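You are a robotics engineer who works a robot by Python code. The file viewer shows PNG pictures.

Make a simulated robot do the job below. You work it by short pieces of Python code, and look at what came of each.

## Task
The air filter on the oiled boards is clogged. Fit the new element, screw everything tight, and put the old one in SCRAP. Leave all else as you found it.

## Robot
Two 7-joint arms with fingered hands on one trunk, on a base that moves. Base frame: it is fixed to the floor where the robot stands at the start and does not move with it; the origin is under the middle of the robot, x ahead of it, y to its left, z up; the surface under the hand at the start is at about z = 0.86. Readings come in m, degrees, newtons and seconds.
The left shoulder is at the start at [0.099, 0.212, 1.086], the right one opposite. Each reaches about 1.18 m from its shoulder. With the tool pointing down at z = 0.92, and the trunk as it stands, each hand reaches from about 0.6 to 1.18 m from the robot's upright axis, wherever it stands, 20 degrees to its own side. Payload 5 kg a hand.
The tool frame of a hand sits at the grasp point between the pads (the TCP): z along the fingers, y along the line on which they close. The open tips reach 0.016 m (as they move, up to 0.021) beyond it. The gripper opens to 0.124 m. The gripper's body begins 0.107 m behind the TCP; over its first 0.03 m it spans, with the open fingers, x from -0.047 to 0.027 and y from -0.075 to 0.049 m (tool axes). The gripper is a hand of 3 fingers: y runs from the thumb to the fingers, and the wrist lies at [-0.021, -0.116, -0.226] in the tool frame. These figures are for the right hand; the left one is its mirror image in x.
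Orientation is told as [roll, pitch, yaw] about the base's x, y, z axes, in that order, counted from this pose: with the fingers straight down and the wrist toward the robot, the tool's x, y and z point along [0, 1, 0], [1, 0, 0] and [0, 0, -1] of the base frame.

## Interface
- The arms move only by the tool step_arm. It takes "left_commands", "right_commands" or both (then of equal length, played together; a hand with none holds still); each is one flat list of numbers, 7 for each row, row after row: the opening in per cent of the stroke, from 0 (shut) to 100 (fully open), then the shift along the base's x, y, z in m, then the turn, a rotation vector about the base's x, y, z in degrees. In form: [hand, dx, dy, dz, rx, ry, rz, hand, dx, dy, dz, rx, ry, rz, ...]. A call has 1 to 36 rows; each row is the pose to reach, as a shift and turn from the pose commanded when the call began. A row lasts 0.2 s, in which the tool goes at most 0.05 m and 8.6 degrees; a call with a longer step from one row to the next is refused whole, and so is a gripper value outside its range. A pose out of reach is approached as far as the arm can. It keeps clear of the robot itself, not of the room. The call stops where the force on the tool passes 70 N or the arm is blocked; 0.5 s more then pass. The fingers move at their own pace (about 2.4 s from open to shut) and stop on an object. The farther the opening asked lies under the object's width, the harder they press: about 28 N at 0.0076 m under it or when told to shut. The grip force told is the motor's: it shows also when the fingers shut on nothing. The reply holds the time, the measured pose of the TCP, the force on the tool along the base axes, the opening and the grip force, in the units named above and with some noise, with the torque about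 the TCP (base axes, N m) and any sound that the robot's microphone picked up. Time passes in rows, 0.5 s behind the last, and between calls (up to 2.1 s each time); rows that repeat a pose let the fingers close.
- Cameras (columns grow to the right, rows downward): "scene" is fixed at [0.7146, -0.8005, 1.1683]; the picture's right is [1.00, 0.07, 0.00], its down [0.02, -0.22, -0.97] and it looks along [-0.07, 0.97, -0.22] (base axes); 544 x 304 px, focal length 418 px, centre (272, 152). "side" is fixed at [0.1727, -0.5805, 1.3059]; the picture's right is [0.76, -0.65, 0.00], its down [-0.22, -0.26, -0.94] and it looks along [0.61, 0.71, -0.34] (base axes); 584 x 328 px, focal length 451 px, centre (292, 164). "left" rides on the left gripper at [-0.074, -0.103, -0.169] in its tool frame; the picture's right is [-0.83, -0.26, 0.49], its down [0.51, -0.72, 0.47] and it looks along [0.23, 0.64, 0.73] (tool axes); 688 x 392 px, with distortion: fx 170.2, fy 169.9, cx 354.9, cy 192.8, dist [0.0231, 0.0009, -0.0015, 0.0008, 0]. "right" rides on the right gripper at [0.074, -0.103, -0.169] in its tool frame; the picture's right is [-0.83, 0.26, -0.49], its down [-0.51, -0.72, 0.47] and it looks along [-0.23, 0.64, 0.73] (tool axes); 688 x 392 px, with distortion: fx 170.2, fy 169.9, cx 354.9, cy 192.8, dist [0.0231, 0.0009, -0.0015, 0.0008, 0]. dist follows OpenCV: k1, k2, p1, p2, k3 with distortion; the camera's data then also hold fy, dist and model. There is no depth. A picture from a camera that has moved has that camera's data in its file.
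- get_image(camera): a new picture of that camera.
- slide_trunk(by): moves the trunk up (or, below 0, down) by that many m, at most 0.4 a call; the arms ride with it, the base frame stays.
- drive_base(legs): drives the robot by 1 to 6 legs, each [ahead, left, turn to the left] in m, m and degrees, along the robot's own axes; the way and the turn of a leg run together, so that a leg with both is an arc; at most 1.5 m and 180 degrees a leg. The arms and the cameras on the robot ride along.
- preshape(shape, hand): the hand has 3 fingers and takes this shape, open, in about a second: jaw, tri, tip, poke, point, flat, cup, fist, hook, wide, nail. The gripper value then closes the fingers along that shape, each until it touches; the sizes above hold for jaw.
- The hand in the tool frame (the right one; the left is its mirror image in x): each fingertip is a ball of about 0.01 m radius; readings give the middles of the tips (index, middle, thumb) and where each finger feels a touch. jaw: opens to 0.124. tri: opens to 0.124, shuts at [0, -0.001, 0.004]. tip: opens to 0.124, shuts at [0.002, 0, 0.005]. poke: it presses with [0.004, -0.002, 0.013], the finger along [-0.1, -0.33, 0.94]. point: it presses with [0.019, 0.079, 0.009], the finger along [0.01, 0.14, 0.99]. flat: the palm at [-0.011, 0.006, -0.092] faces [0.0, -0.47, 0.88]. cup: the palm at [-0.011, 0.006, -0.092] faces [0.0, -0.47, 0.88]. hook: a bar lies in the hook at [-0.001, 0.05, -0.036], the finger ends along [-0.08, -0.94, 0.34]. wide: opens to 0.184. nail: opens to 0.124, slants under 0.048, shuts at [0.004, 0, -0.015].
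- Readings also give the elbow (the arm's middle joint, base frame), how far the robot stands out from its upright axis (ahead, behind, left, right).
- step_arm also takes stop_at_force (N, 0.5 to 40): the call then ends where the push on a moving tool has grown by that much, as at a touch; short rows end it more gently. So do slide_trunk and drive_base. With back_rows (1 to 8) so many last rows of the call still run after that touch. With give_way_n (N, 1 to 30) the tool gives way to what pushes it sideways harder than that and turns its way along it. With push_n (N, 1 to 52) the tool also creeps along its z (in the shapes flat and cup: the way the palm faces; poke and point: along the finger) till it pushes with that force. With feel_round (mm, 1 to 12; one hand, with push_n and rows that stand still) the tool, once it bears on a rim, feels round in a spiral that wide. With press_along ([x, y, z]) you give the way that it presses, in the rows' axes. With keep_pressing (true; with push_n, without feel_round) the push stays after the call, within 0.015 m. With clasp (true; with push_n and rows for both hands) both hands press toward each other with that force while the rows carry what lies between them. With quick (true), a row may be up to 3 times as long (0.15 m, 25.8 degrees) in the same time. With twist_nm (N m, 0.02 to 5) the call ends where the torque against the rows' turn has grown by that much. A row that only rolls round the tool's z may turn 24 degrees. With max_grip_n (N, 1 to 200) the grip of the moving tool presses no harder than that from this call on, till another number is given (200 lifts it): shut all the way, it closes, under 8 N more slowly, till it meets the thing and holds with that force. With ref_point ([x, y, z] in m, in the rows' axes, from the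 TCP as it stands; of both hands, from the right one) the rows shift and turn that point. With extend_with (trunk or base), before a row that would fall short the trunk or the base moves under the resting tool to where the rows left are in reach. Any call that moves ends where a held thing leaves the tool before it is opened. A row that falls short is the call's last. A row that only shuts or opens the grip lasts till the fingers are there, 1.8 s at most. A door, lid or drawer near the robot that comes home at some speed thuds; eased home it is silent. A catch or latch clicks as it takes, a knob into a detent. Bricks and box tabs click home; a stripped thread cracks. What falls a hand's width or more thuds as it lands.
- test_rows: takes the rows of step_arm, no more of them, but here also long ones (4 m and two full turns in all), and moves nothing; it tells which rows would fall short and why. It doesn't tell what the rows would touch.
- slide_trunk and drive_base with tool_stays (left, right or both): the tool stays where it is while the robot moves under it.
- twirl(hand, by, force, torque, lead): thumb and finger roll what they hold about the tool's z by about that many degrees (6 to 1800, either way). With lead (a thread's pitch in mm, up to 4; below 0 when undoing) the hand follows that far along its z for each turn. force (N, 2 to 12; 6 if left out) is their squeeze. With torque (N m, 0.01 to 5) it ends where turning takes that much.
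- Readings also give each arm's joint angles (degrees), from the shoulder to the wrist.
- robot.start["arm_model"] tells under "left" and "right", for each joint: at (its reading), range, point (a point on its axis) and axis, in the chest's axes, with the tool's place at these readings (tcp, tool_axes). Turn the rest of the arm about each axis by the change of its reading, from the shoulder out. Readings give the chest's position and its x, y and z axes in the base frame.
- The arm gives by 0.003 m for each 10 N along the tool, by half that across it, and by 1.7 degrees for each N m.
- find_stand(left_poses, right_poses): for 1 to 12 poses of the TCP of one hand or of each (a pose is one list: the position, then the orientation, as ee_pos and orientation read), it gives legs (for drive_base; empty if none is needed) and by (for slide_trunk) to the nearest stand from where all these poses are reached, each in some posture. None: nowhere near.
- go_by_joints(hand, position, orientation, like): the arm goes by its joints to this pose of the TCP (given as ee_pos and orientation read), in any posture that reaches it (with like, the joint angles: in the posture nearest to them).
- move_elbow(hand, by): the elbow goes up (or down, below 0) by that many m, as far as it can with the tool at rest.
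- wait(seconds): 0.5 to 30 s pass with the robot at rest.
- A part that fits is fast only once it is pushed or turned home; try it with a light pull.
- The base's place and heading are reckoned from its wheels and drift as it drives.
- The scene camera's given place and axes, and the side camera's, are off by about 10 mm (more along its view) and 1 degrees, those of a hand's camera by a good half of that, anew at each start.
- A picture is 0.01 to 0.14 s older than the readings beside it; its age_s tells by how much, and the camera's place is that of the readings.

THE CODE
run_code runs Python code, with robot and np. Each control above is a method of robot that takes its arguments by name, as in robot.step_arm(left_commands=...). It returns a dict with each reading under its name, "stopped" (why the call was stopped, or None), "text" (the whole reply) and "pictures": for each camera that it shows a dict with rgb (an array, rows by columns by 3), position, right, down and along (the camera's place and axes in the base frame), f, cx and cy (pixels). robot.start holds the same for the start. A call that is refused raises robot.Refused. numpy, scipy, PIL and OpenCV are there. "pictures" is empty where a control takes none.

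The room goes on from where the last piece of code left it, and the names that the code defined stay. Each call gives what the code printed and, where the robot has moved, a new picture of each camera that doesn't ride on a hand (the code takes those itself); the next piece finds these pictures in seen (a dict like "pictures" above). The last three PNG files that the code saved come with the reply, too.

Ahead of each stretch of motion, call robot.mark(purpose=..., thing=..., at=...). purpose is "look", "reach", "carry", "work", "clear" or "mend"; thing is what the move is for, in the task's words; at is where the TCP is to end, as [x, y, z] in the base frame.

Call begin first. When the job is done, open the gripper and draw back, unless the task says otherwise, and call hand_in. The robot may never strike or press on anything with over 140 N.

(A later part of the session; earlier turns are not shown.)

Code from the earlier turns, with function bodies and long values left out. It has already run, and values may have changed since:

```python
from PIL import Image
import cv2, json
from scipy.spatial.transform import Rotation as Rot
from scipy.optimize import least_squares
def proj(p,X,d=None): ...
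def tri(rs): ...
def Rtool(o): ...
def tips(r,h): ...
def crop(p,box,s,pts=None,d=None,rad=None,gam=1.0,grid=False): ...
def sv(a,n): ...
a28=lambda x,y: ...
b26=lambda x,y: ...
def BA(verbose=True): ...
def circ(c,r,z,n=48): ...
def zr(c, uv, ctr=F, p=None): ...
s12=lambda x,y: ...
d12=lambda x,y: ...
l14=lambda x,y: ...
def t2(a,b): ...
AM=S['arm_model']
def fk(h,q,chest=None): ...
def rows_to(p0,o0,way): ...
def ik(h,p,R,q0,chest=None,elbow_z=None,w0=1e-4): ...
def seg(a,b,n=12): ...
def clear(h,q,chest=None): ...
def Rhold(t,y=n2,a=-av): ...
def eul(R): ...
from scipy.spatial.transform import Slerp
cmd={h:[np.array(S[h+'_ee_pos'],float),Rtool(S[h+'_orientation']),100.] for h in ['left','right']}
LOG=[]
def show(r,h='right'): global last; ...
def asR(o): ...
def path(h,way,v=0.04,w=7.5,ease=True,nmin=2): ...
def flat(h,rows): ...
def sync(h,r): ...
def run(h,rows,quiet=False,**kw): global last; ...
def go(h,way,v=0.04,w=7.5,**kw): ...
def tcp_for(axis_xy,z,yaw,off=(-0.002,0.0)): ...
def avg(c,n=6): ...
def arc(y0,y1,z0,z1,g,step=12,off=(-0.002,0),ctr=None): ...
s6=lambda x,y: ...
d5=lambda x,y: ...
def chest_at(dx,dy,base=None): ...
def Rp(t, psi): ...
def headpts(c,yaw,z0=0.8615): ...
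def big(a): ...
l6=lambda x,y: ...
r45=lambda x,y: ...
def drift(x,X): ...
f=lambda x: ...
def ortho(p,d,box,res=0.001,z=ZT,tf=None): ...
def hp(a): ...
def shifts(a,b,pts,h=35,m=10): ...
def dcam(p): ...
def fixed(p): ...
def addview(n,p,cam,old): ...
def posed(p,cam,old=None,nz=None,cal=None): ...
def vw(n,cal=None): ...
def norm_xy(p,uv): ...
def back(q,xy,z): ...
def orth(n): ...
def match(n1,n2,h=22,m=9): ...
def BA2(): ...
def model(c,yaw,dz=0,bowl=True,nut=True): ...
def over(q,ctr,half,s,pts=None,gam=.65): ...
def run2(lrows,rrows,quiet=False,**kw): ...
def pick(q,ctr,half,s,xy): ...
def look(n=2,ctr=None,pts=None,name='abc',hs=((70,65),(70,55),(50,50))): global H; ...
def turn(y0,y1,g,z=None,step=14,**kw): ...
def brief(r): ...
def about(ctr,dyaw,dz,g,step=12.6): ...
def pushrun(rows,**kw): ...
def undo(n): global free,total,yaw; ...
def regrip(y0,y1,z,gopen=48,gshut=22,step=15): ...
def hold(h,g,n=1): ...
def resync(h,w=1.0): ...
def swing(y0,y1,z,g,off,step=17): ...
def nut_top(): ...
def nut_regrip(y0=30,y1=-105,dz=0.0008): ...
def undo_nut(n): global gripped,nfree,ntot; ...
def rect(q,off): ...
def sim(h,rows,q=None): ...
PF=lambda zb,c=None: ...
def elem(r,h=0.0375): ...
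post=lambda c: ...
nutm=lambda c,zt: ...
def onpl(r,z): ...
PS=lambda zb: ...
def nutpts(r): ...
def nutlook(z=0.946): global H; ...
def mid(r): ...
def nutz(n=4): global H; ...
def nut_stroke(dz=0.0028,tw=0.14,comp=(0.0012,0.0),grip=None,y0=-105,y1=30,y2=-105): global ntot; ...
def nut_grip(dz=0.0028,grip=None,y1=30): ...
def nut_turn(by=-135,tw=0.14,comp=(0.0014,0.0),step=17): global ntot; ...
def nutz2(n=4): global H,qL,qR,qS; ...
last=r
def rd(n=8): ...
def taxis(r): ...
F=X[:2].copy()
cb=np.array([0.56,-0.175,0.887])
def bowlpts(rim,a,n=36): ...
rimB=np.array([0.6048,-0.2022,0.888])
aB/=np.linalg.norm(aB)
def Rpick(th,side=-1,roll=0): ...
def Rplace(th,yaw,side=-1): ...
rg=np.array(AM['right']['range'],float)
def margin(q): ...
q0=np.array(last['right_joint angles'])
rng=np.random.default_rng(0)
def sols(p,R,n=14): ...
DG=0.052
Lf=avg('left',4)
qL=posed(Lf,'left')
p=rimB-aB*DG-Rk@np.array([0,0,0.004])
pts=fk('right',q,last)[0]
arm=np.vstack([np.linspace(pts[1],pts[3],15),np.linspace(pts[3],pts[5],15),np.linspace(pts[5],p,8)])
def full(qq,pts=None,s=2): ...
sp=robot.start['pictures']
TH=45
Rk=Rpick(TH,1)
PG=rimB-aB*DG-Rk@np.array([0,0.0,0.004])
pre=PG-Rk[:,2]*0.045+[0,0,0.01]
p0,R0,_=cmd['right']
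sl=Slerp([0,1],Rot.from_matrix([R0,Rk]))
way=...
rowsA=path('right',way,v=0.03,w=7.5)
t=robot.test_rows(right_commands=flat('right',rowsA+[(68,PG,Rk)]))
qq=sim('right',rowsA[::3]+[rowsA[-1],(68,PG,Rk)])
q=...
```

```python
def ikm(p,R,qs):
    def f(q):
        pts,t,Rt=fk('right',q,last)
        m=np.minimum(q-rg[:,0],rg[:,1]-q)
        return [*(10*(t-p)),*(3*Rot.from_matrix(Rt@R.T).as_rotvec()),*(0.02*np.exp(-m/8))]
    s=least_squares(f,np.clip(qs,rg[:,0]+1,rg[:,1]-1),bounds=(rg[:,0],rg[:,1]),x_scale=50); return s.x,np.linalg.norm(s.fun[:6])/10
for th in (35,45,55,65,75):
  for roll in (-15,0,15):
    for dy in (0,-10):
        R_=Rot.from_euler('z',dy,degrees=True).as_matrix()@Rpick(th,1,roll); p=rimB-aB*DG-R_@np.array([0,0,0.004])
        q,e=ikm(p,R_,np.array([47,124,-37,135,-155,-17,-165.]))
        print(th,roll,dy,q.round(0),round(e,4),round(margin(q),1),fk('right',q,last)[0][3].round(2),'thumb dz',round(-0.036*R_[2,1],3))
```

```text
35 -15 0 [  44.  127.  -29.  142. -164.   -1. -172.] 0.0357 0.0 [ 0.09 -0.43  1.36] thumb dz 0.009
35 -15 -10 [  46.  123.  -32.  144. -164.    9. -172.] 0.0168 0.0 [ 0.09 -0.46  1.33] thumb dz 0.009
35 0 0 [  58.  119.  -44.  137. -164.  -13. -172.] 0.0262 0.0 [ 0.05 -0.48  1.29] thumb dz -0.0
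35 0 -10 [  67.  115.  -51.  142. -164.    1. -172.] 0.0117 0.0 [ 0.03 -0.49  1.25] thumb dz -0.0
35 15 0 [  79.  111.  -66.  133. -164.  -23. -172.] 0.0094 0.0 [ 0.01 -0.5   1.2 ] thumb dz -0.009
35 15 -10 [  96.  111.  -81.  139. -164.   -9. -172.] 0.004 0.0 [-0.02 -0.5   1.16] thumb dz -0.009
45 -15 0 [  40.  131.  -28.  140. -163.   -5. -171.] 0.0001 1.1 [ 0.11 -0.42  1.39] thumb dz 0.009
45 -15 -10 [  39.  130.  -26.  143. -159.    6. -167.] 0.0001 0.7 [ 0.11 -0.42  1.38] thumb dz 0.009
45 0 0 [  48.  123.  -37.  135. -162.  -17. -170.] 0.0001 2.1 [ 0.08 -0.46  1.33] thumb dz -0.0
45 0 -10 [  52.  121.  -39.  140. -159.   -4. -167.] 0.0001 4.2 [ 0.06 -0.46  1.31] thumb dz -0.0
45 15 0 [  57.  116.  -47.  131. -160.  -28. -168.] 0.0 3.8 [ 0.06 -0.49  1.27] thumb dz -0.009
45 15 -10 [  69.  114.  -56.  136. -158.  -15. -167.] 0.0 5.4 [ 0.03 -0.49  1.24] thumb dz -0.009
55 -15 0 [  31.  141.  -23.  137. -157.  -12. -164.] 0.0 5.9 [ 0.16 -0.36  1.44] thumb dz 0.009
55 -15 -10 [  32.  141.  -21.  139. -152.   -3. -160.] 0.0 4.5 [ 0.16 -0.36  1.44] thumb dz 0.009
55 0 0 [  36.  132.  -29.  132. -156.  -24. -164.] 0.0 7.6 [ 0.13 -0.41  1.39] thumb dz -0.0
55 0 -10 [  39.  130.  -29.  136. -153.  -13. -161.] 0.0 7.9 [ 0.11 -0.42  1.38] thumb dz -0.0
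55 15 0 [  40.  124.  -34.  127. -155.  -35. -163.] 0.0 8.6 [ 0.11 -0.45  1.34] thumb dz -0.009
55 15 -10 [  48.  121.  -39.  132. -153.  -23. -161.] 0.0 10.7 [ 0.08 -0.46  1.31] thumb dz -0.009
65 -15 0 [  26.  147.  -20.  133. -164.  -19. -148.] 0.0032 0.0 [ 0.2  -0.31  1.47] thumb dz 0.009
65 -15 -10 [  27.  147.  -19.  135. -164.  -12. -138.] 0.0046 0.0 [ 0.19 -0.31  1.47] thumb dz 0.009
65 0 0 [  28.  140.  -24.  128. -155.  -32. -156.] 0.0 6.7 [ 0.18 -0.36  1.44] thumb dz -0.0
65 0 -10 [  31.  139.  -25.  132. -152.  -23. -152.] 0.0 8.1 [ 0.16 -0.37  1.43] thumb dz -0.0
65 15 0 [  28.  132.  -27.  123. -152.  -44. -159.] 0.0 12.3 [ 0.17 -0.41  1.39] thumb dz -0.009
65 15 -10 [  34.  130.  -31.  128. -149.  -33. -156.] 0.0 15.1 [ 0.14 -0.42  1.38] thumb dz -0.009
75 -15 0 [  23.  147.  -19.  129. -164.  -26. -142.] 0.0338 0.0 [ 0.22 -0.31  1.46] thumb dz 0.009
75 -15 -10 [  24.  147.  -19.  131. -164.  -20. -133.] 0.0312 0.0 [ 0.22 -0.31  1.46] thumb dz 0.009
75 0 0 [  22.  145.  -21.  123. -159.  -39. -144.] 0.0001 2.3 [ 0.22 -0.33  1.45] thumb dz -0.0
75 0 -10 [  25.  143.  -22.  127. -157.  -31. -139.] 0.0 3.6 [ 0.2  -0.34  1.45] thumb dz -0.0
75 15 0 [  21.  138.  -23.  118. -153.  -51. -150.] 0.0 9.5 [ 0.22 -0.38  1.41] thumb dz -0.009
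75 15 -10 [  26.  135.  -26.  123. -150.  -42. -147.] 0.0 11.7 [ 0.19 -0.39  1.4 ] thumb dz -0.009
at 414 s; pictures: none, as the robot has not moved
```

```python
pre=PG-Rk[:,2]*0.075+[0,0,0.03]
qpre,e=ik('right',pre,Rk,[116,105,-85,135,116,-33,-94],last,w0=3e-3); print(pre,qpre.round(0),e,fk('right',qpre,last)[0][3].round(2))
for pm,ym in [(np.array([0.68,-0.14,1.06]),-30),(np.array([0.64,-0.17,1.08]),-10)]:
    qm,e=ik('right',pm,Rtool([0,0,ym]),q0,last,w0=3e-3); print('from',pm,qm.round(0))
    for u in np.linspace(0,1,9):
        q=qm+(qpre-qm)*u; pts,t,Rt=fk('right',q,last); print('  ',t.round(2),'z',Rt[:,2].round(2),'elb',pts[3].round(2),'cam',(t+Rt@[0.074,-0.103,-0.169]).round(2))
qg,e=ik('right',PG,Rk,qpre,last,w0=3e-3); print('grasp',qg.round(0),e)
Rq=Rplace(TH,10,1); sl=Slerp([0,1],Rot.from_matrix([Rk,Rq])); print('turn',np.degrees(Rot.from_matrix(Rq@Rk.T).magnitude()))
rows=[(0,PG+[0,0,0.05],Rk)]+[(0,PG+[0,0,0.06]+(np.r_[F,1.03]-PG-[0,0,0.06])*u,sl(u).as_matrix()) for u in np.linspace(0.1,1,10)]+[(0,np.r_[F,0.955],Rq)]
qq=sim('right',rows,qg)
for yaw in (20,-20,-68):
    qq,e=ik('right',np.r_[F,0.96],Rtool([0,0,yaw]),qq,last,w0=3e-3); print(yaw,qq.round(0),round(e,4),fk('right',qq,last)[0][3].round(2))
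```

```text
[ 0.49616071 -0.20542434  0.97223741] [121. 113. -76. 140. 123. -43. -91.] 1.1816944918748353e-05 [-0.05 -0.5   1.11]
from [ 0.68 -0.14  1.06] [ 161.   52. -107.  114.  -96.  115.  -55.]
   [ 0.68 -0.14  1.06] z [-0. -0. -1.] elb [ 0.37 -0.4   1.26] cam [ 0.72 -0.02  1.23]
   [ 0.6  -0.04  1.01] z [-0.3   0.54 -0.78] elb [ 0.34 -0.44  1.21] cam [ 0.68 -0.02  1.2 ]
   [0.54 0.05 1.07] z [-0.39  0.89 -0.24] elb [ 0.3  -0.47  1.17] cam [ 0.66 -0.05  1.21]
   [0.54 0.07 1.18] z [-0.18  0.92  0.36] elb [ 0.25 -0.5   1.14] cam [ 0.64 -0.11  1.22]
   [0.59 0.01 1.26] z [0.25 0.66 0.71] elb [ 0.2  -0.51  1.11] cam [ 0.63 -0.19  1.19]
   [ 0.66 -0.1   1.26] z [0.69 0.28 0.67] elb [ 0.13 -0.52  1.09] cam [ 0.59 -0.26  1.14]
   [ 0.68 -0.19  1.17] z [ 0.96 -0.02  0.28] elb [ 0.07 -0.52  1.09] cam [ 0.52 -0.3   1.08]
   [ 0.62 -0.23  1.05] z [ 0.96 -0.12 -0.25] elb [ 0.01 -0.51  1.09] cam [ 0.43 -0.32  1.04]
   [ 0.5  -0.21  0.97] z [ 0.72  0.02 -0.7 ] elb [-0.05 -0.5   1.11] cam [ 0.33 -0.31  1.04]
from [ 0.64 -0.17  1.08] [ 159.   63.  -98.  122. -103.  112.  -77.]
   [ 0.64 -0.17  1.08] z [-0. -0. -1.] elb [ 0.31 -0.45  1.22] cam [ 0.64 -0.04  1.25]
   [ 0.56 -0.07  1.03] z [-0.31  0.49 -0.81] elb [ 0.28 -0.48  1.18] cam [ 0.6  -0.04  1.24]
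   [0.5  0.02 1.09] z [-0.45  0.84 -0.31] elb [ 0.24 -0.5   1.15] cam [ 0.58 -0.07  1.26]
   [0.49 0.04 1.2 ] z [-0.3  0.9  0.3] elb [ 0.2  -0.51  1.12] cam [ 0.58 -0.14  1.26]
   [ 0.54 -0.01  1.28] z [0.11 0.68 0.72] elb [ 0.15 -0.52  1.1 ] cam [ 0.58 -0.21  1.23]
   [ 0.62 -0.11  1.28] z [0.59 0.31 0.74] elb [ 0.1  -0.52  1.09] cam [ 0.56 -0.28  1.17]
   [ 0.65 -0.2   1.19] z [ 0.93 -0.01  0.37] elb [ 0.05 -0.52  1.09] cam [ 0.51 -0.32  1.1 ]
   [ 0.61 -0.23  1.06] z [ 0.97 -0.13 -0.21] elb [-0.   -0.51  1.09] cam [ 0.42 -0.32  1.05]
   [ 0.5  -0.21  0.97] z [ 0.72  0.02 -0.7 ] elb [-0.05 -0.5   1.11] cam [ 0.33 -0.31  1.04]
grasp [115. 105. -85. 135. 116. -33. -94.] 1.2515055331108198e-05
turn 141.62220008390236
[ 0.55  -0.204  0.94 ] [118. 106. -79. 135. 118. -38. -90.] 0.0 [ 0.01 -0.51  1.11] [ 0.41 -0.32  1.11] [0.399, 0.526]
[ 0.57  -0.19   0.958] [117. 103. -76. 134. 115. -35. -71.] 0.0 [ 0.03 -0.52  1.1 ] [ 0.42 -0.31  1.12] [0.399, 0.514]
[ 0.591 -0.177  0.966] [116. 100. -75. 134. 108. -31. -50.] 0.0 [ 0.05 -0.52  1.1 ] [ 0.44 -0.3   1.13] [0.399, 0.502]
[ 0.611 -0.163  0.974] [115.  97. -73. 133.  97. -29. -27.] 0.0001 [ 0.08 -0.52  1.1 ] [ 0.45 -0.29  1.13] [0.399, 0.489]
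[ 0.631 -0.15   0.982] [116.  94. -73. 133.  85. -30.  -1.] 0.0001 [ 0.1  -0.52  1.1 ] [ 0.47 -0.27  1.13] [0.399, 0.474]
[ 0.652 -0.136  0.99 ] [116.  91. -73. 132.  73. -32.  24.] 0.0001 [ 0.13 -0.52  1.09] [ 0.48 -0.26  1.13] [0.399, 0.458]
[ 0.672 -0.123  0.998] [116.  87. -72. 132.  64. -37.  45.] 0.0 [ 0.16 -0.52  1.09] [ 0.49 -0.24  1.14] [0.399, 0.44]
[ 0.692 -0.109  1.006] [116.  83. -71. 131.  59. -43.  64.] 0.0 [ 0.19 -0.52  1.08] [ 0.51 -0.22  1.15] [0.399, 0.422]
[ 0.713 -0.095  1.014] [117.  79. -70. 130.  56. -50.  80.] 0.0 [ 0.22 -0.51  1.08] [ 0.53 -0.2   1.15] [0.399, 0.404]
[ 0.733 -0.082  1.022] [117.  75. -69. 128.  55. -57.  95.] 0.0 [ 0.25 -0.5   1.07] [ 0.54 -0.17  1.16] [0.399, 0.386]
[ 0.754 -0.068  1.03 ] [118.  71. -68. 126.  56. -64. 109.] 0.0 [ 0.29 -0.48  1.07] [ 0.56 -0.15  1.17] [0.399, 0.371]
[ 0.754 -0.068  0.955] [111.  72. -71. 127.  47. -58. 113.] 0.0 [ 0.28 -0.49  1.05] [ 0.56 -0.15  1.1 ] [0.399, 0.387]
20 [128.  54. -80. 116.  59. -95.  80.] 0.0 [ 0.41 -0.41  1.1 ]
-20 [ 136.   45.  -90.  109.   67. -115.  118.] 0.0 [ 0.46 -0.36  1.15]
-68 [ 152.   33. -115.   92.  100. -115.  162.] 0.0001 [ 0.48 -0.28  1.25]
at 414 s; pictures: none, as the robot has not moved
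```

```python
robot.mark(purpose='clear',thing='element nut (tight)',at=[0.66,-0.15,1.07])
sync('right',last)
p0,R0,_=cmd['right']
rows=hold('right',45)+path('right',[(55,p0+[0,0,0.04],R0),(68,np.array([0.66,-0.15,1.07]),Rtool([0,0,-25]))],v=0.03,w=6)
rows=[(max(g,45),p,R) for g,p,R in rows]
r=run('right',rows,quiet=True,max_grip_n=200); brief(r); print(r['right_joint angles'])
look(3)
```

```text
t 417.3 None R [0.6593, -0.1508, 1.0712] [0.0, 0.1, -67.7] F [-0.3, 0.6, 0.0] T [0.0, 0.0, -0.02] w 0.0815 0.1 | L F [-1.9, 0.6, -0.3] T [-0.06, -0.03, -0.03] 0.0481 [0.5496, 0.518, 1.1756]
[161.7, 55.2, -104.7, 117.2, -97.4, 115.3, -60.5]
at 417 s; pictures: scene, side, a.png, b.png, c.png
```

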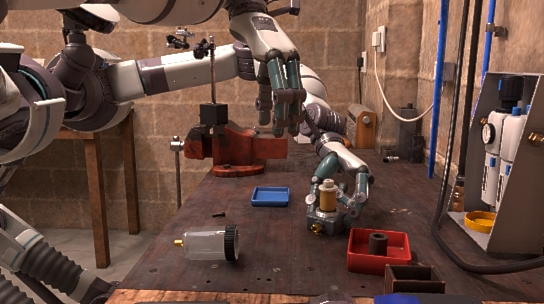

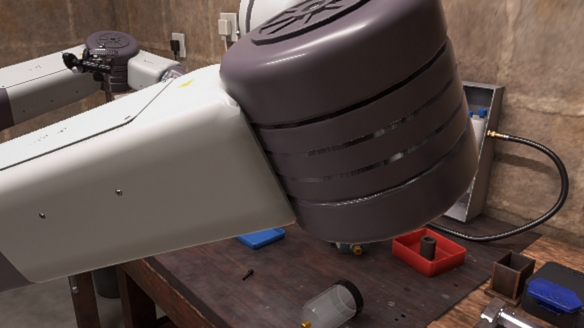

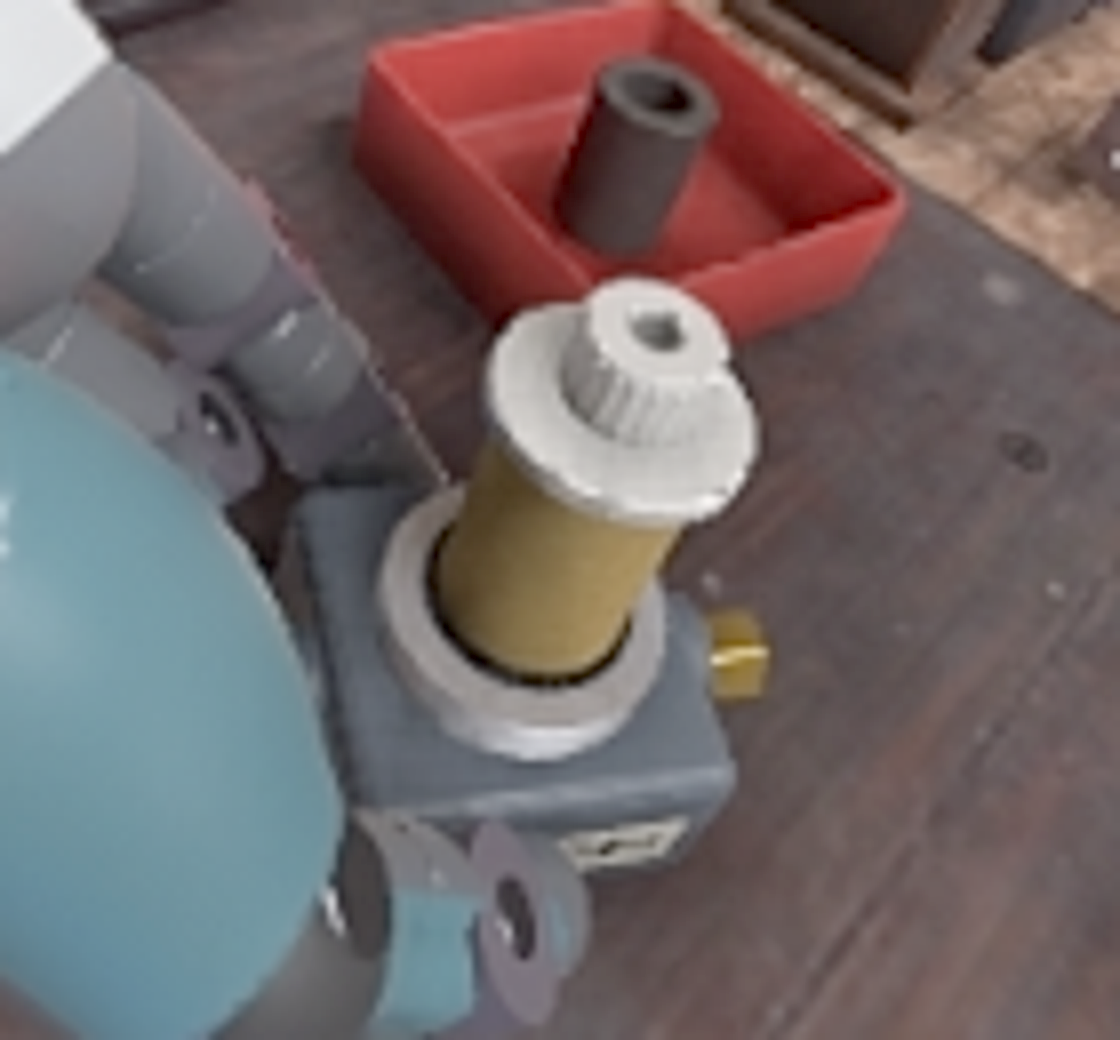

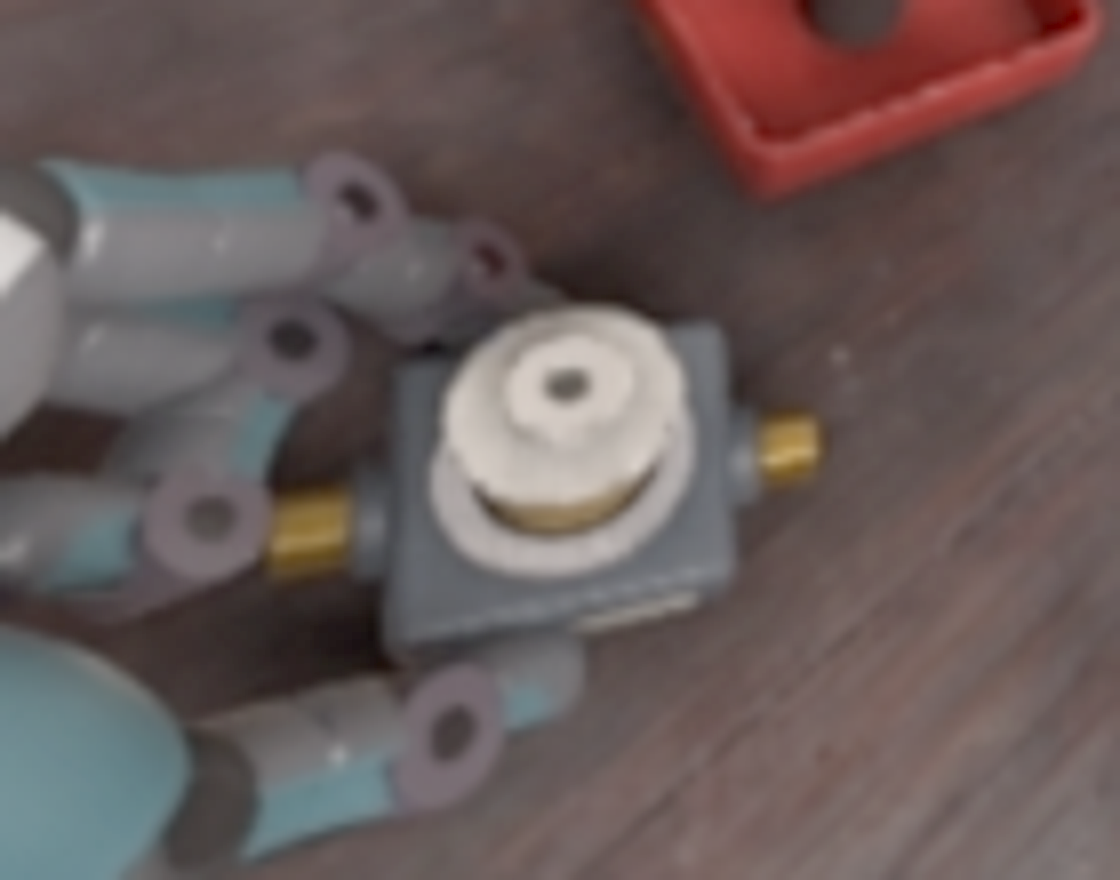

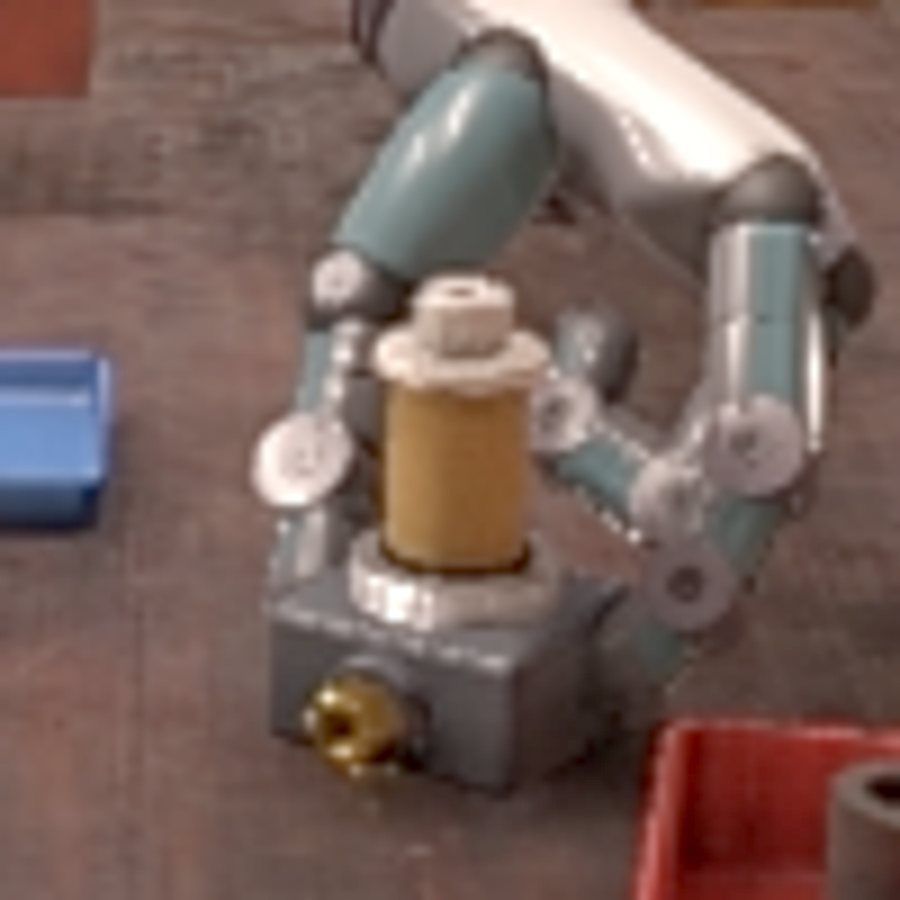

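```python
import types,builtins
used={}
for n,f_ in list(globals().items()):
    if isinstance(f_,types.FunctionType) and f_.__code__.co_filename.startswith('code'):
        import dis
        def gl(c):
            s={i.argval for i in dis.get_instructions(c) if i.opname in('LOAD_GLOBAL',)}
            for k in c.co_consts:
                if isinstance(k,types.CodeType): s|=gl(k)
            return s
        for g_ in gl(f_.__code__):
            if g_ in globals() and not callable(globals()[g_]) and not isinstance(globals()[g_],types.ModuleType): used.setdefault(g_,[]).append(n)
print(used)
```

```text
{'robot': ['avg', 'run', 'run2', 'turn', 'fn', 'rd'], 'R0': ['Rtool', 'eul'], 'cams': ['BA', 'BA2'], 'obs': ['BA', 'BA2'], 'V': ['BA'], 'known': ['BA', 'BA2'], 'extra': ['BA', 'BA2'], 'A': ['zr', 't2'], 'D': ['zr', 't2', 'f'], 'S': ['fk'], 'AM': ['fk', 'ik'], 'OBS': ['clear'], 'LOG': ['show', 'run'], 'cmd': ['path', 'flat', 'sync', 'run', 'run2', 'turn', 'regrip', 'about', 'pushrun', 'undo', 'hold', 'resync', 'swing', 'undo_nut', 'nut_grip'], 'F': ['arc', 'look', 'regrip', 'undo', 'swing', 'undo_nut', 'PF', 'nutz', 'nut_stroke', 'nut_turn', 'nutz2', 'taxis'], 'last': ['chest_at', 'resync', 'undo_nut', 'sim', 'nut_turn', 'sols', 'ikm'], 'ob': ['f'], 'XX': ['f'], 'E': ['f'], 'box': ['shifts', 'orth'], 'Rd': ['fixed'], 'DR': ['fixed'], 'VW': ['addview', 'vw', 'BA2'], 'CAL': ['posed', 'vw', 'orth', 'match', 'BA2', 'model'], 'MATCH': ['match', 'BA2'], 'ORT': ['match'], 'H': ['look', 'nutlook', 'nutz', 'nutz2'], 'OFF': ['turn', 'regrip'], 'ZB': ['undo'], 'yaw': ['undo'], 'total': ['undo'], 'ntot': ['undo_nut', 'nut_top', 'nut_stroke', 'nut_turn'], 'gripped': ['undo_nut'], 'GO': ['nut_regrip', 'nut_stroke', 'nut_grip'], 'OFFN': ['nut_regrip', 'nut_stroke', 'nut_grip'], 'X2':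 ['rect'], 'EB': ['PF', 'elem'], 'RF': ['PF'], 'STUD': ['PS', 'nutlook'], 'RS': ['PS'], 'NB': ['PS', 'nutpts'], 'c0': ['nutz', 'nutz2'], 'qR': ['nutz2'], 'qS': ['nutz2'], 'qL': ['nutz2'], 'aB': ['Rpick'], 'rg': ['margin', 'sols', 'ikm'], 'rng': ['sols'], 'q0': ['sols']}
at 417 s; pictures: none, as the robot has not moved
```

```python
R0=np.array([[0,1,0],[1,0,0],[0,0,-1.]]).T
sync('right',last); print(eul(cmd['right'][1]),eul(cmd['left'][1]),last['left_orientation'],eul(Rk))
q0=np.array(last['right_joint angles'])
PRE=np.array([0.535,-0.2043,1.02])
qpre,e=ik('right',PRE,Rk,[116,105,-85,135,116,-33,-94],last,w0=3e-3); print(qpre.round(0),e,fk('right',qpre,last)[0][3].round(2))
qg,e=ik('right',PG,Rk,qpre,last,w0=3e-3); print('grasp',qg.round(0),e)
for yw in (10,-15):
    Rq=Rplace(TH,yw,1); sl=Slerp([0,1],Rot.from_matrix([Rk,Rq])); print('turn',np.degrees(Rot.from_matrix(Rq@Rk.T).magnitude()))
    rows=[(0,PG+[0,0,0.06]+(np.r_[F,1.03]-PG-[0,0,0.06])*u,sl(u).as_matrix()) for u in np.linspace(0,1,6)]+[(0,np.r_[F,0.955],Rq)]
    qq=sim('right',rows,qg)
for yw in (20,-20,-68):
    qq,e=ik('right',np.r_[F,0.96],Rtool([0,0,yw]),qq,last,w0=3e-3); print(yw,qq.round(0),round(e,4),fk('right',qq,last)[0][3].round(2))
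```

```text
[-6.36110936e-15  1.00000000e-01 -6.77000000e+01] [-46.   0. -30.] [-45.8, -0.1, -30.2] [-45.85937224   0.          91.7       ]
[123. 106. -70. 135. 122. -48. -83.] 2.1849774081849964e-05 [ 0.   -0.51  1.1 ]
grasp [116. 106. -85. 136. 116. -33. -94.] 2.286196530965578e-05
turn 115.87464116150643
[ 0.55  -0.204  0.95 ] [119. 106. -78. 136. 119. -40. -89.] 0.0 [ 0.01 -0.51  1.1 ] [ 0.41 -0.32  1.12] [0.399, 0.524]
[ 0.591 -0.177  0.966] [119.  96. -74. 130. 114. -43. -57.] 0.0 [ 0.08 -0.52  1.1 ] [ 0.47 -0.31  1.15] [0.399, 0.503]
[ 0.631 -0.15   0.982] [121.  88. -74. 124. 111. -46. -31.] 0.0 [ 0.15 -0.52  1.09] [ 0.53 -0.29  1.16] [0.399, 0.496]
[ 0.672 -0.123  0.998] [123.  81. -74. 117. 111. -48.  -8.] 0.0 [ 0.21 -0.51  1.09] [ 0.58 -0.28  1.17] [0.399, 0.499]
[ 0.713 -0.095  1.014] [124.  75. -76. 111. 111. -49.  14.] 0.0 [ 0.26 -0.5   1.09] [ 0.63 -0.27  1.18] [0.399, 0.507]
[ 0.754 -0.068  1.03 ] [126.  70. -78. 105. 112. -48.  35.] 0.0 [ 0.3  -0.48  1.09] [ 0.67 -0.26  1.17] [0.399, 0.514]
[ 0.754 -0.068  0.955] [120.  71. -80. 106. 111. -42.  32.] 0.0 [ 0.29 -0.49  1.07] [ 0.67 -0.26  1.1 ] [0.399, 0.526]
turn 130.46809026906192
[ 0.55  -0.204  0.95 ] [119. 106. -78. 136. 119. -40. -89.] 0.0 [ 0.01 -0.51  1.1 ] [ 0.41 -0.32  1.12] [0.399, 0.524]
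[ 0.591 -0.177  0.966] [118.  98. -75. 132. 111. -37. -53.] 0.0001 [ 0.07 -0.52  1.1 ] [ 0.45 -0.3   1.13] [0.399, 0.503]
[ 0.631 -0.15   0.982] [118.  92. -73. 129. 100. -36. -17.] 0.0001 [ 0.12 -0.52  1.09] [ 0.49 -0.28  1.15] [0.399, 0.485]
[ 0.672 -0.123  0.998] [119.  85. -73. 126.  89. -38.  19.] 0.0001 [ 0.17 -0.52  1.09] [ 0.53 -0.26  1.15] [0.399, 0.468]
[ 0.713 -0.095  1.014] [120.  79. -72. 122.  80. -43.  52.] 0.0 [ 0.22 -0.51  1.08] [ 0.56 -0.24  1.16] [0.399, 0.451]
[ 0.754 -0.068  1.03 ] [121.  73. -72. 119.  76. -50.  82.] 0.0 [ 0.27 -0.49  1.08] [ 0.6  -0.21  1.17] [0.399, 0.434]
[ 0.754 -0.068  0.955] [115.  74. -75. 120.  68. -43.  85.] 0.0 [ 0.26 -0.5   1.06] [ 0.6  -0.21  1.1 ] [0.399, 0.448]
20 [129.  62. -80. 113.  76. -69.  34.] 0.0001 [ 0.36 -0.45  1.1 ]
-20 [131.  55. -82. 116.  61. -93.  78.] 0.0 [ 0.4  -0.42  1.11]
-68 [ 140.   44.  -94.  107.   71. -115.  124.] 0.0001 [ 0.46 -0.35  1.17]
at 417 s; pictures: none, as the robot has not moved
```

```python
robot.mark(purpose='mend',thing='filter bowl lying on its side: reach it with the hand tilted',at=[float(v) for v in PRE])
try:
    r=robot.go_by_joints(hand='right',position=[float(v) for v in PRE],orientation=[float(v) for v in eul(Rk)],like=[float(v) for v in qpre])
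    last=r; LOG.append(r); brief(r); print(r['right_joint angles'],r['right_elbow'],r['left_ee_pos'],r['right_fingertips'])
    cmd['right']=[PRE.copy(),Rk.copy(),68]
    H={c:avg(c,3) for c in ['scene','right','left']}
    qR=posed(H['right'],'right'); P=bowlpts(rimB,aB)
    sv(over(qR,rimB-aB*0.045,(70,60),8,P),'b.png'); sv(full(qR),'a.png')
except robot.Refused as ex: print('refused',ex)
```

```text
t 423.9 None R [0.5335, -0.2038, 1.0194] [-45.9, 0.2, 91.8] F [0.1, 0.2, -0.1] T [0.02, -0.01, -0.03] w 0.0817 0.1 | L F [-0.4, 0.3, -1.8] T [0.0, -0.1, 0.04] 0.0481 [0.5484, 0.517, 1.1753]
[120.5, 106.3, -68.4, 135.2, 122.8, -47.1, -84.1] [-0.0007, -0.5123, 1.1084] [0.76, -0.0594, 0.882] [[0.0126, 0.0513, 0.0051], [-0.0121, 0.0505, 0.0052], [-0.0002, -0.0533, 0.003]]
at 424 s; pictures: scene, side, b.png, a.png
```

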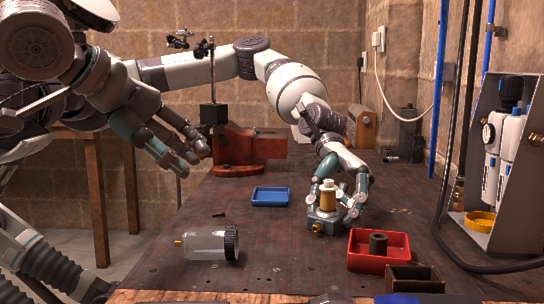

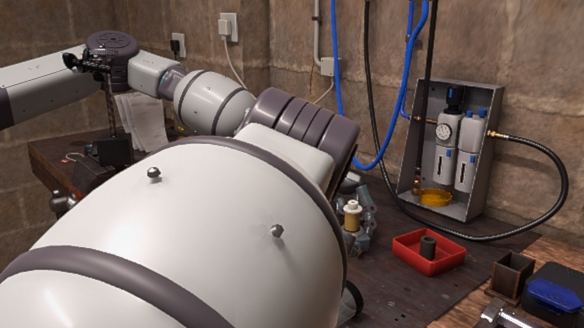

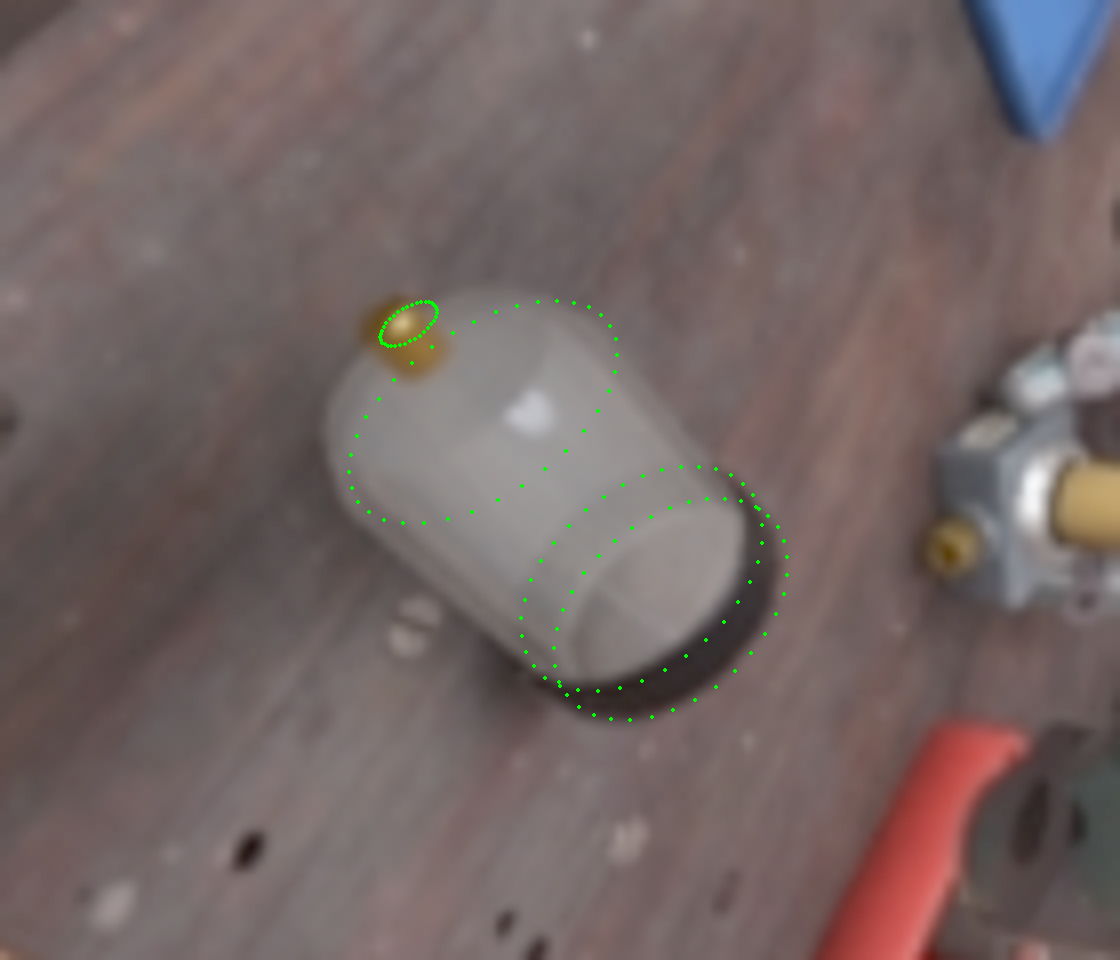

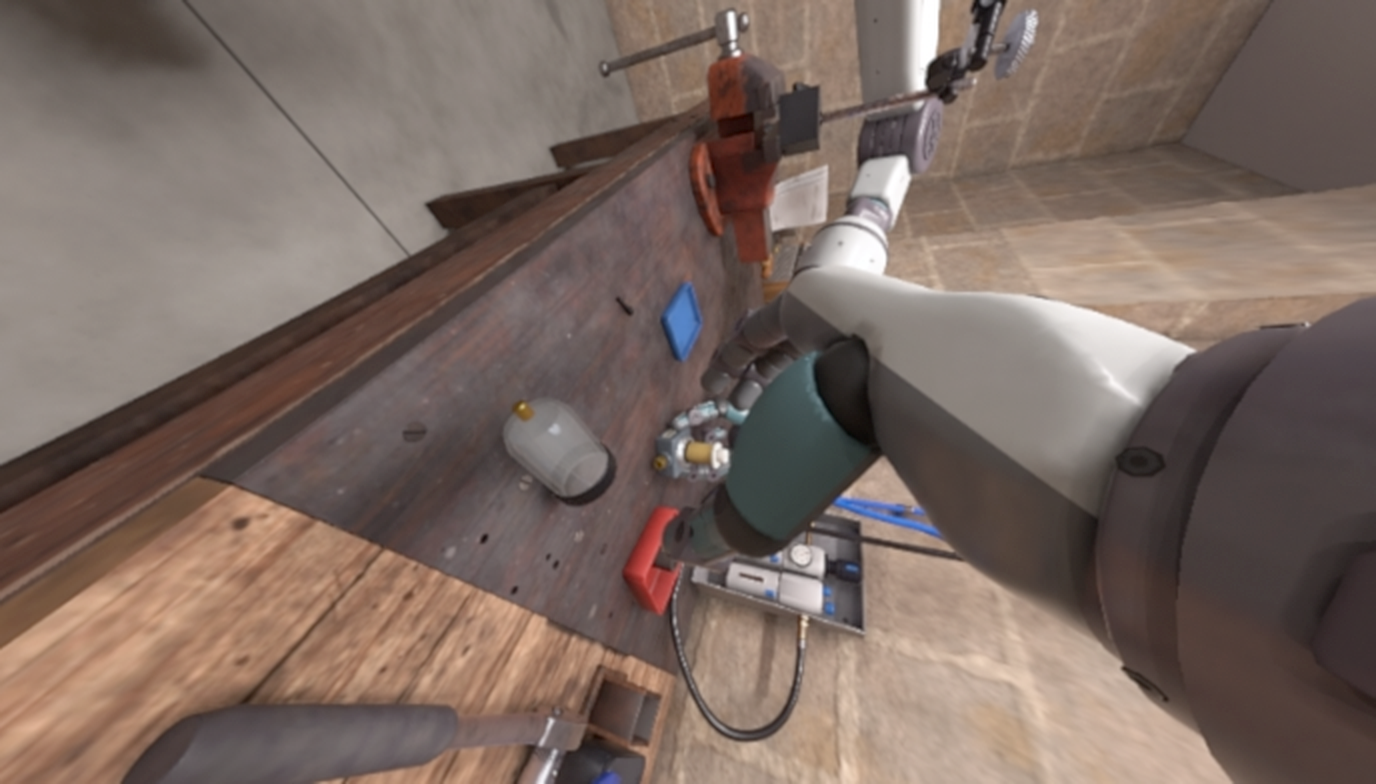

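```python
PG=np.array([0.5492,-0.2042,0.8895])
robot.mark(purpose='reach',thing='filter bowl',at=[float(v) for v in PG])
resync('right')
rows=path('right',[(62,PG+[-0.008,0,0.035],Rk),(60,PG,Rk)],v=0.016)
t=robot.test_rows(right_commands=flat('right',rows)); print(t['text'][:200],len(rows))
if 'every row' in t['text']:
    r=run('right',rows,quiet=True); brief(r); print(r['right_fingertips'],r['right_elbow'],r['right_joint angles'])
    H={c:avg(c,3) for c in ['scene','right']}
    qR=posed(H['right'],'right'); qS=posed(H['scene'],'scene')
    sv(over(qR,rimB-aB*0.045,(80,70),7,P),'b.png'); sv(over(qS,cb,(55,45),11),'a.png')
```

```text
every row is in reach
right fingertips at the last pose, as now bent (base frame): [[0.544, -0.153, 0.878], [0.561, -0.153, 0.895], [0.554, -0.258, 0.888]] 9
t 426.1 None R [0.5506, -0.2065, 0.8907] [-46.0, 0.3, 91.7] F [-0.5, 0.9, 0.0] T [-0.01, 0.0, 0.0] w 0.0746 0.0 | L F [0.1, 0.3, -1.4] T [-0.03, -0.06, 0.0] 0.0481 [0.5484, 0.517, 1.1753]
[[0.0114, 0.047, 0.0044], [-0.0122, 0.0474, 0.0047], [0.0002, -0.049, 0.0037]] [0.0118, -0.5158, 1.1141] [111.9, 105.5, -81.4, 135.4, 117.5, -32.0, -95.0]
at 426 s; pictures: scene, side, b.png, a.png
```

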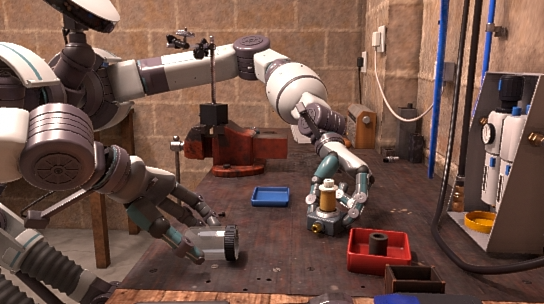

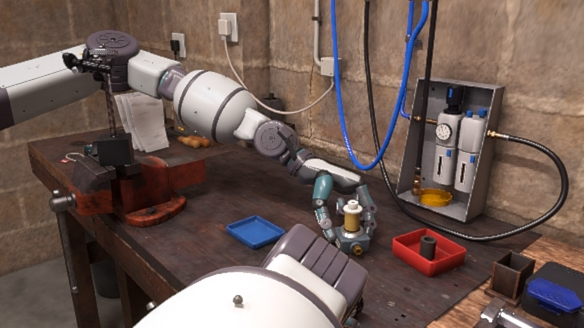

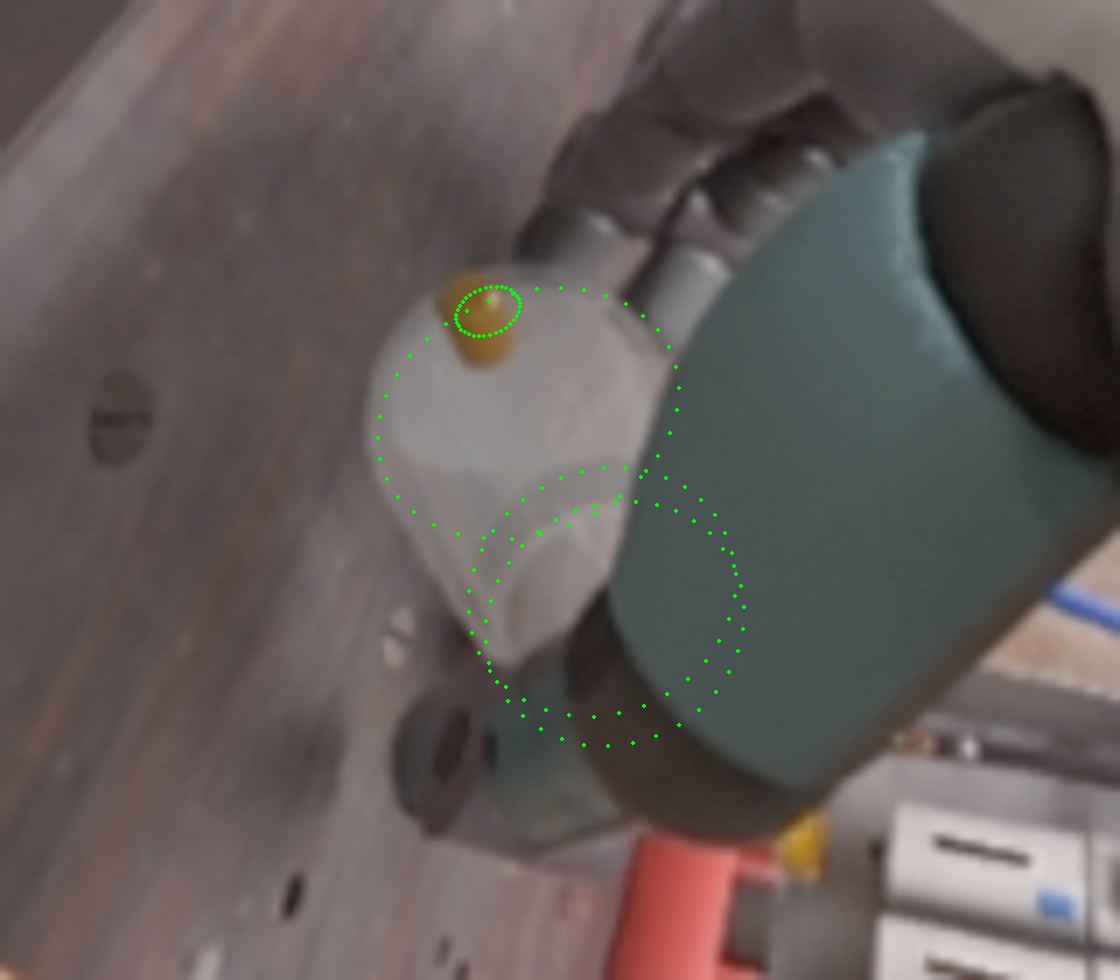

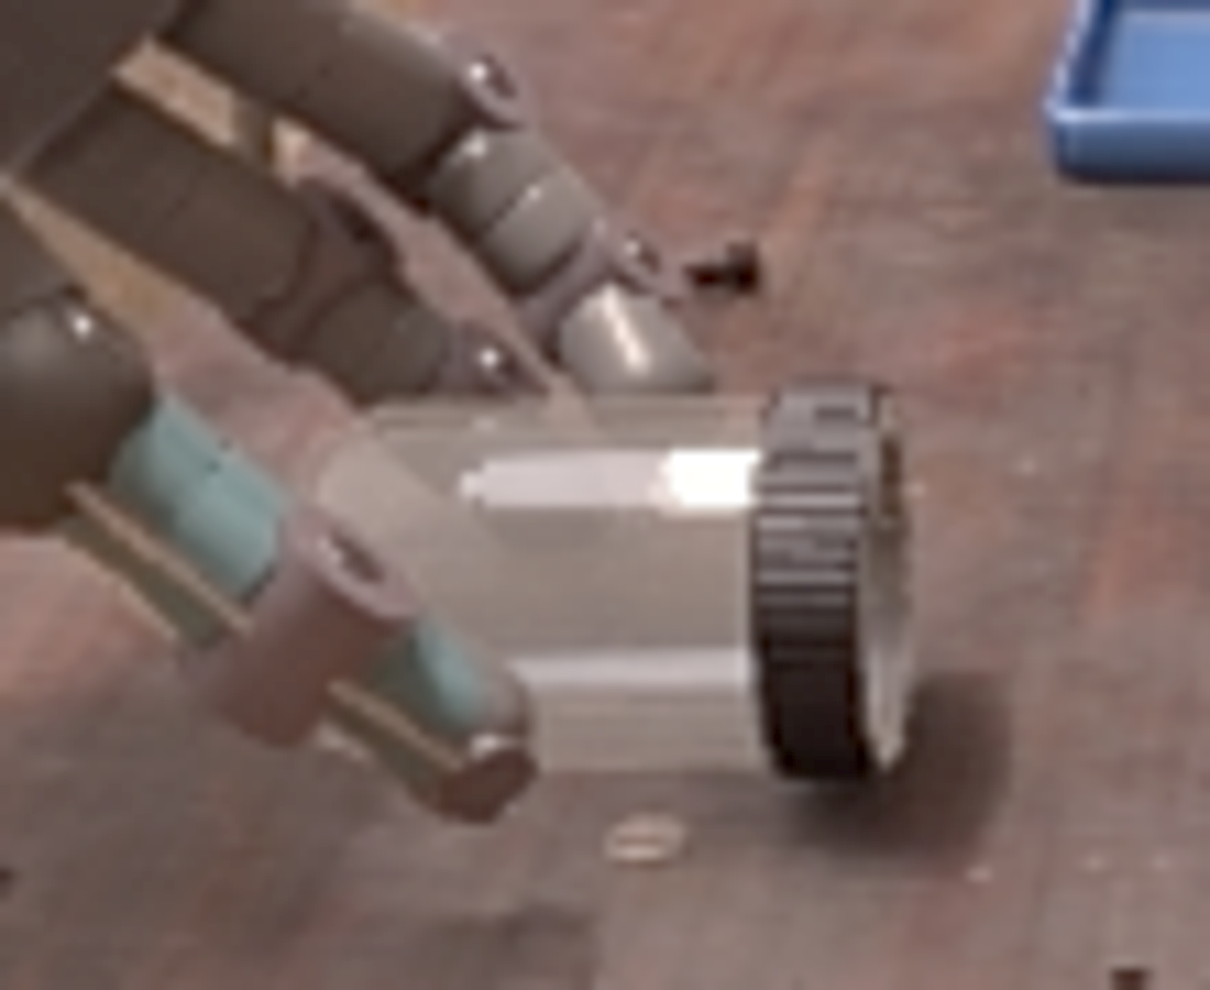

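```python
resync('right')
pt=np.array([0.5497,-0.2045,0.889])
r=run('right',[(48,pt,Rk),(20,pt,Rk)],quiet=True,max_grip_n=20); brief(r); print(r.get('right_touch'),r['right_fingertips'])
H={c:avg(c,4) for c in ['scene','right']}
qR=posed(H['right'],'right'); qS=posed(H['scene'],'scene')
sv(over(qR,rimB-aB*0.045,(80,70),7,P),'b.png'); sv(over(qS,cb,(55,45),11,P),'a.png')
```

```text
t 427.5 None R [0.55, -0.2021, 0.8889] [-46.0, 0.4, 91.8] F [0.5, -0.3, 0.7] T [-0.02, -0.02, 0.02] w 0.043 20.3 | L F [0.0, 0.4, -1.8] T [-0.08, -0.06, 0.05] 0.0481 [0.5484, 0.517, 1.1753]
[[0.0112, 0.0244, 0.0041], [-0.012, 0.0238, 0.0056], [0.0007, -0.0263, 0.0045]] [[0.0123, 0.0309, 0.0047], [-0.0119, 0.0304, 0.0044], [0.0006, -0.0329, 0.0035]]
at 428 s; pictures: scene, side, b.png, a.png
```

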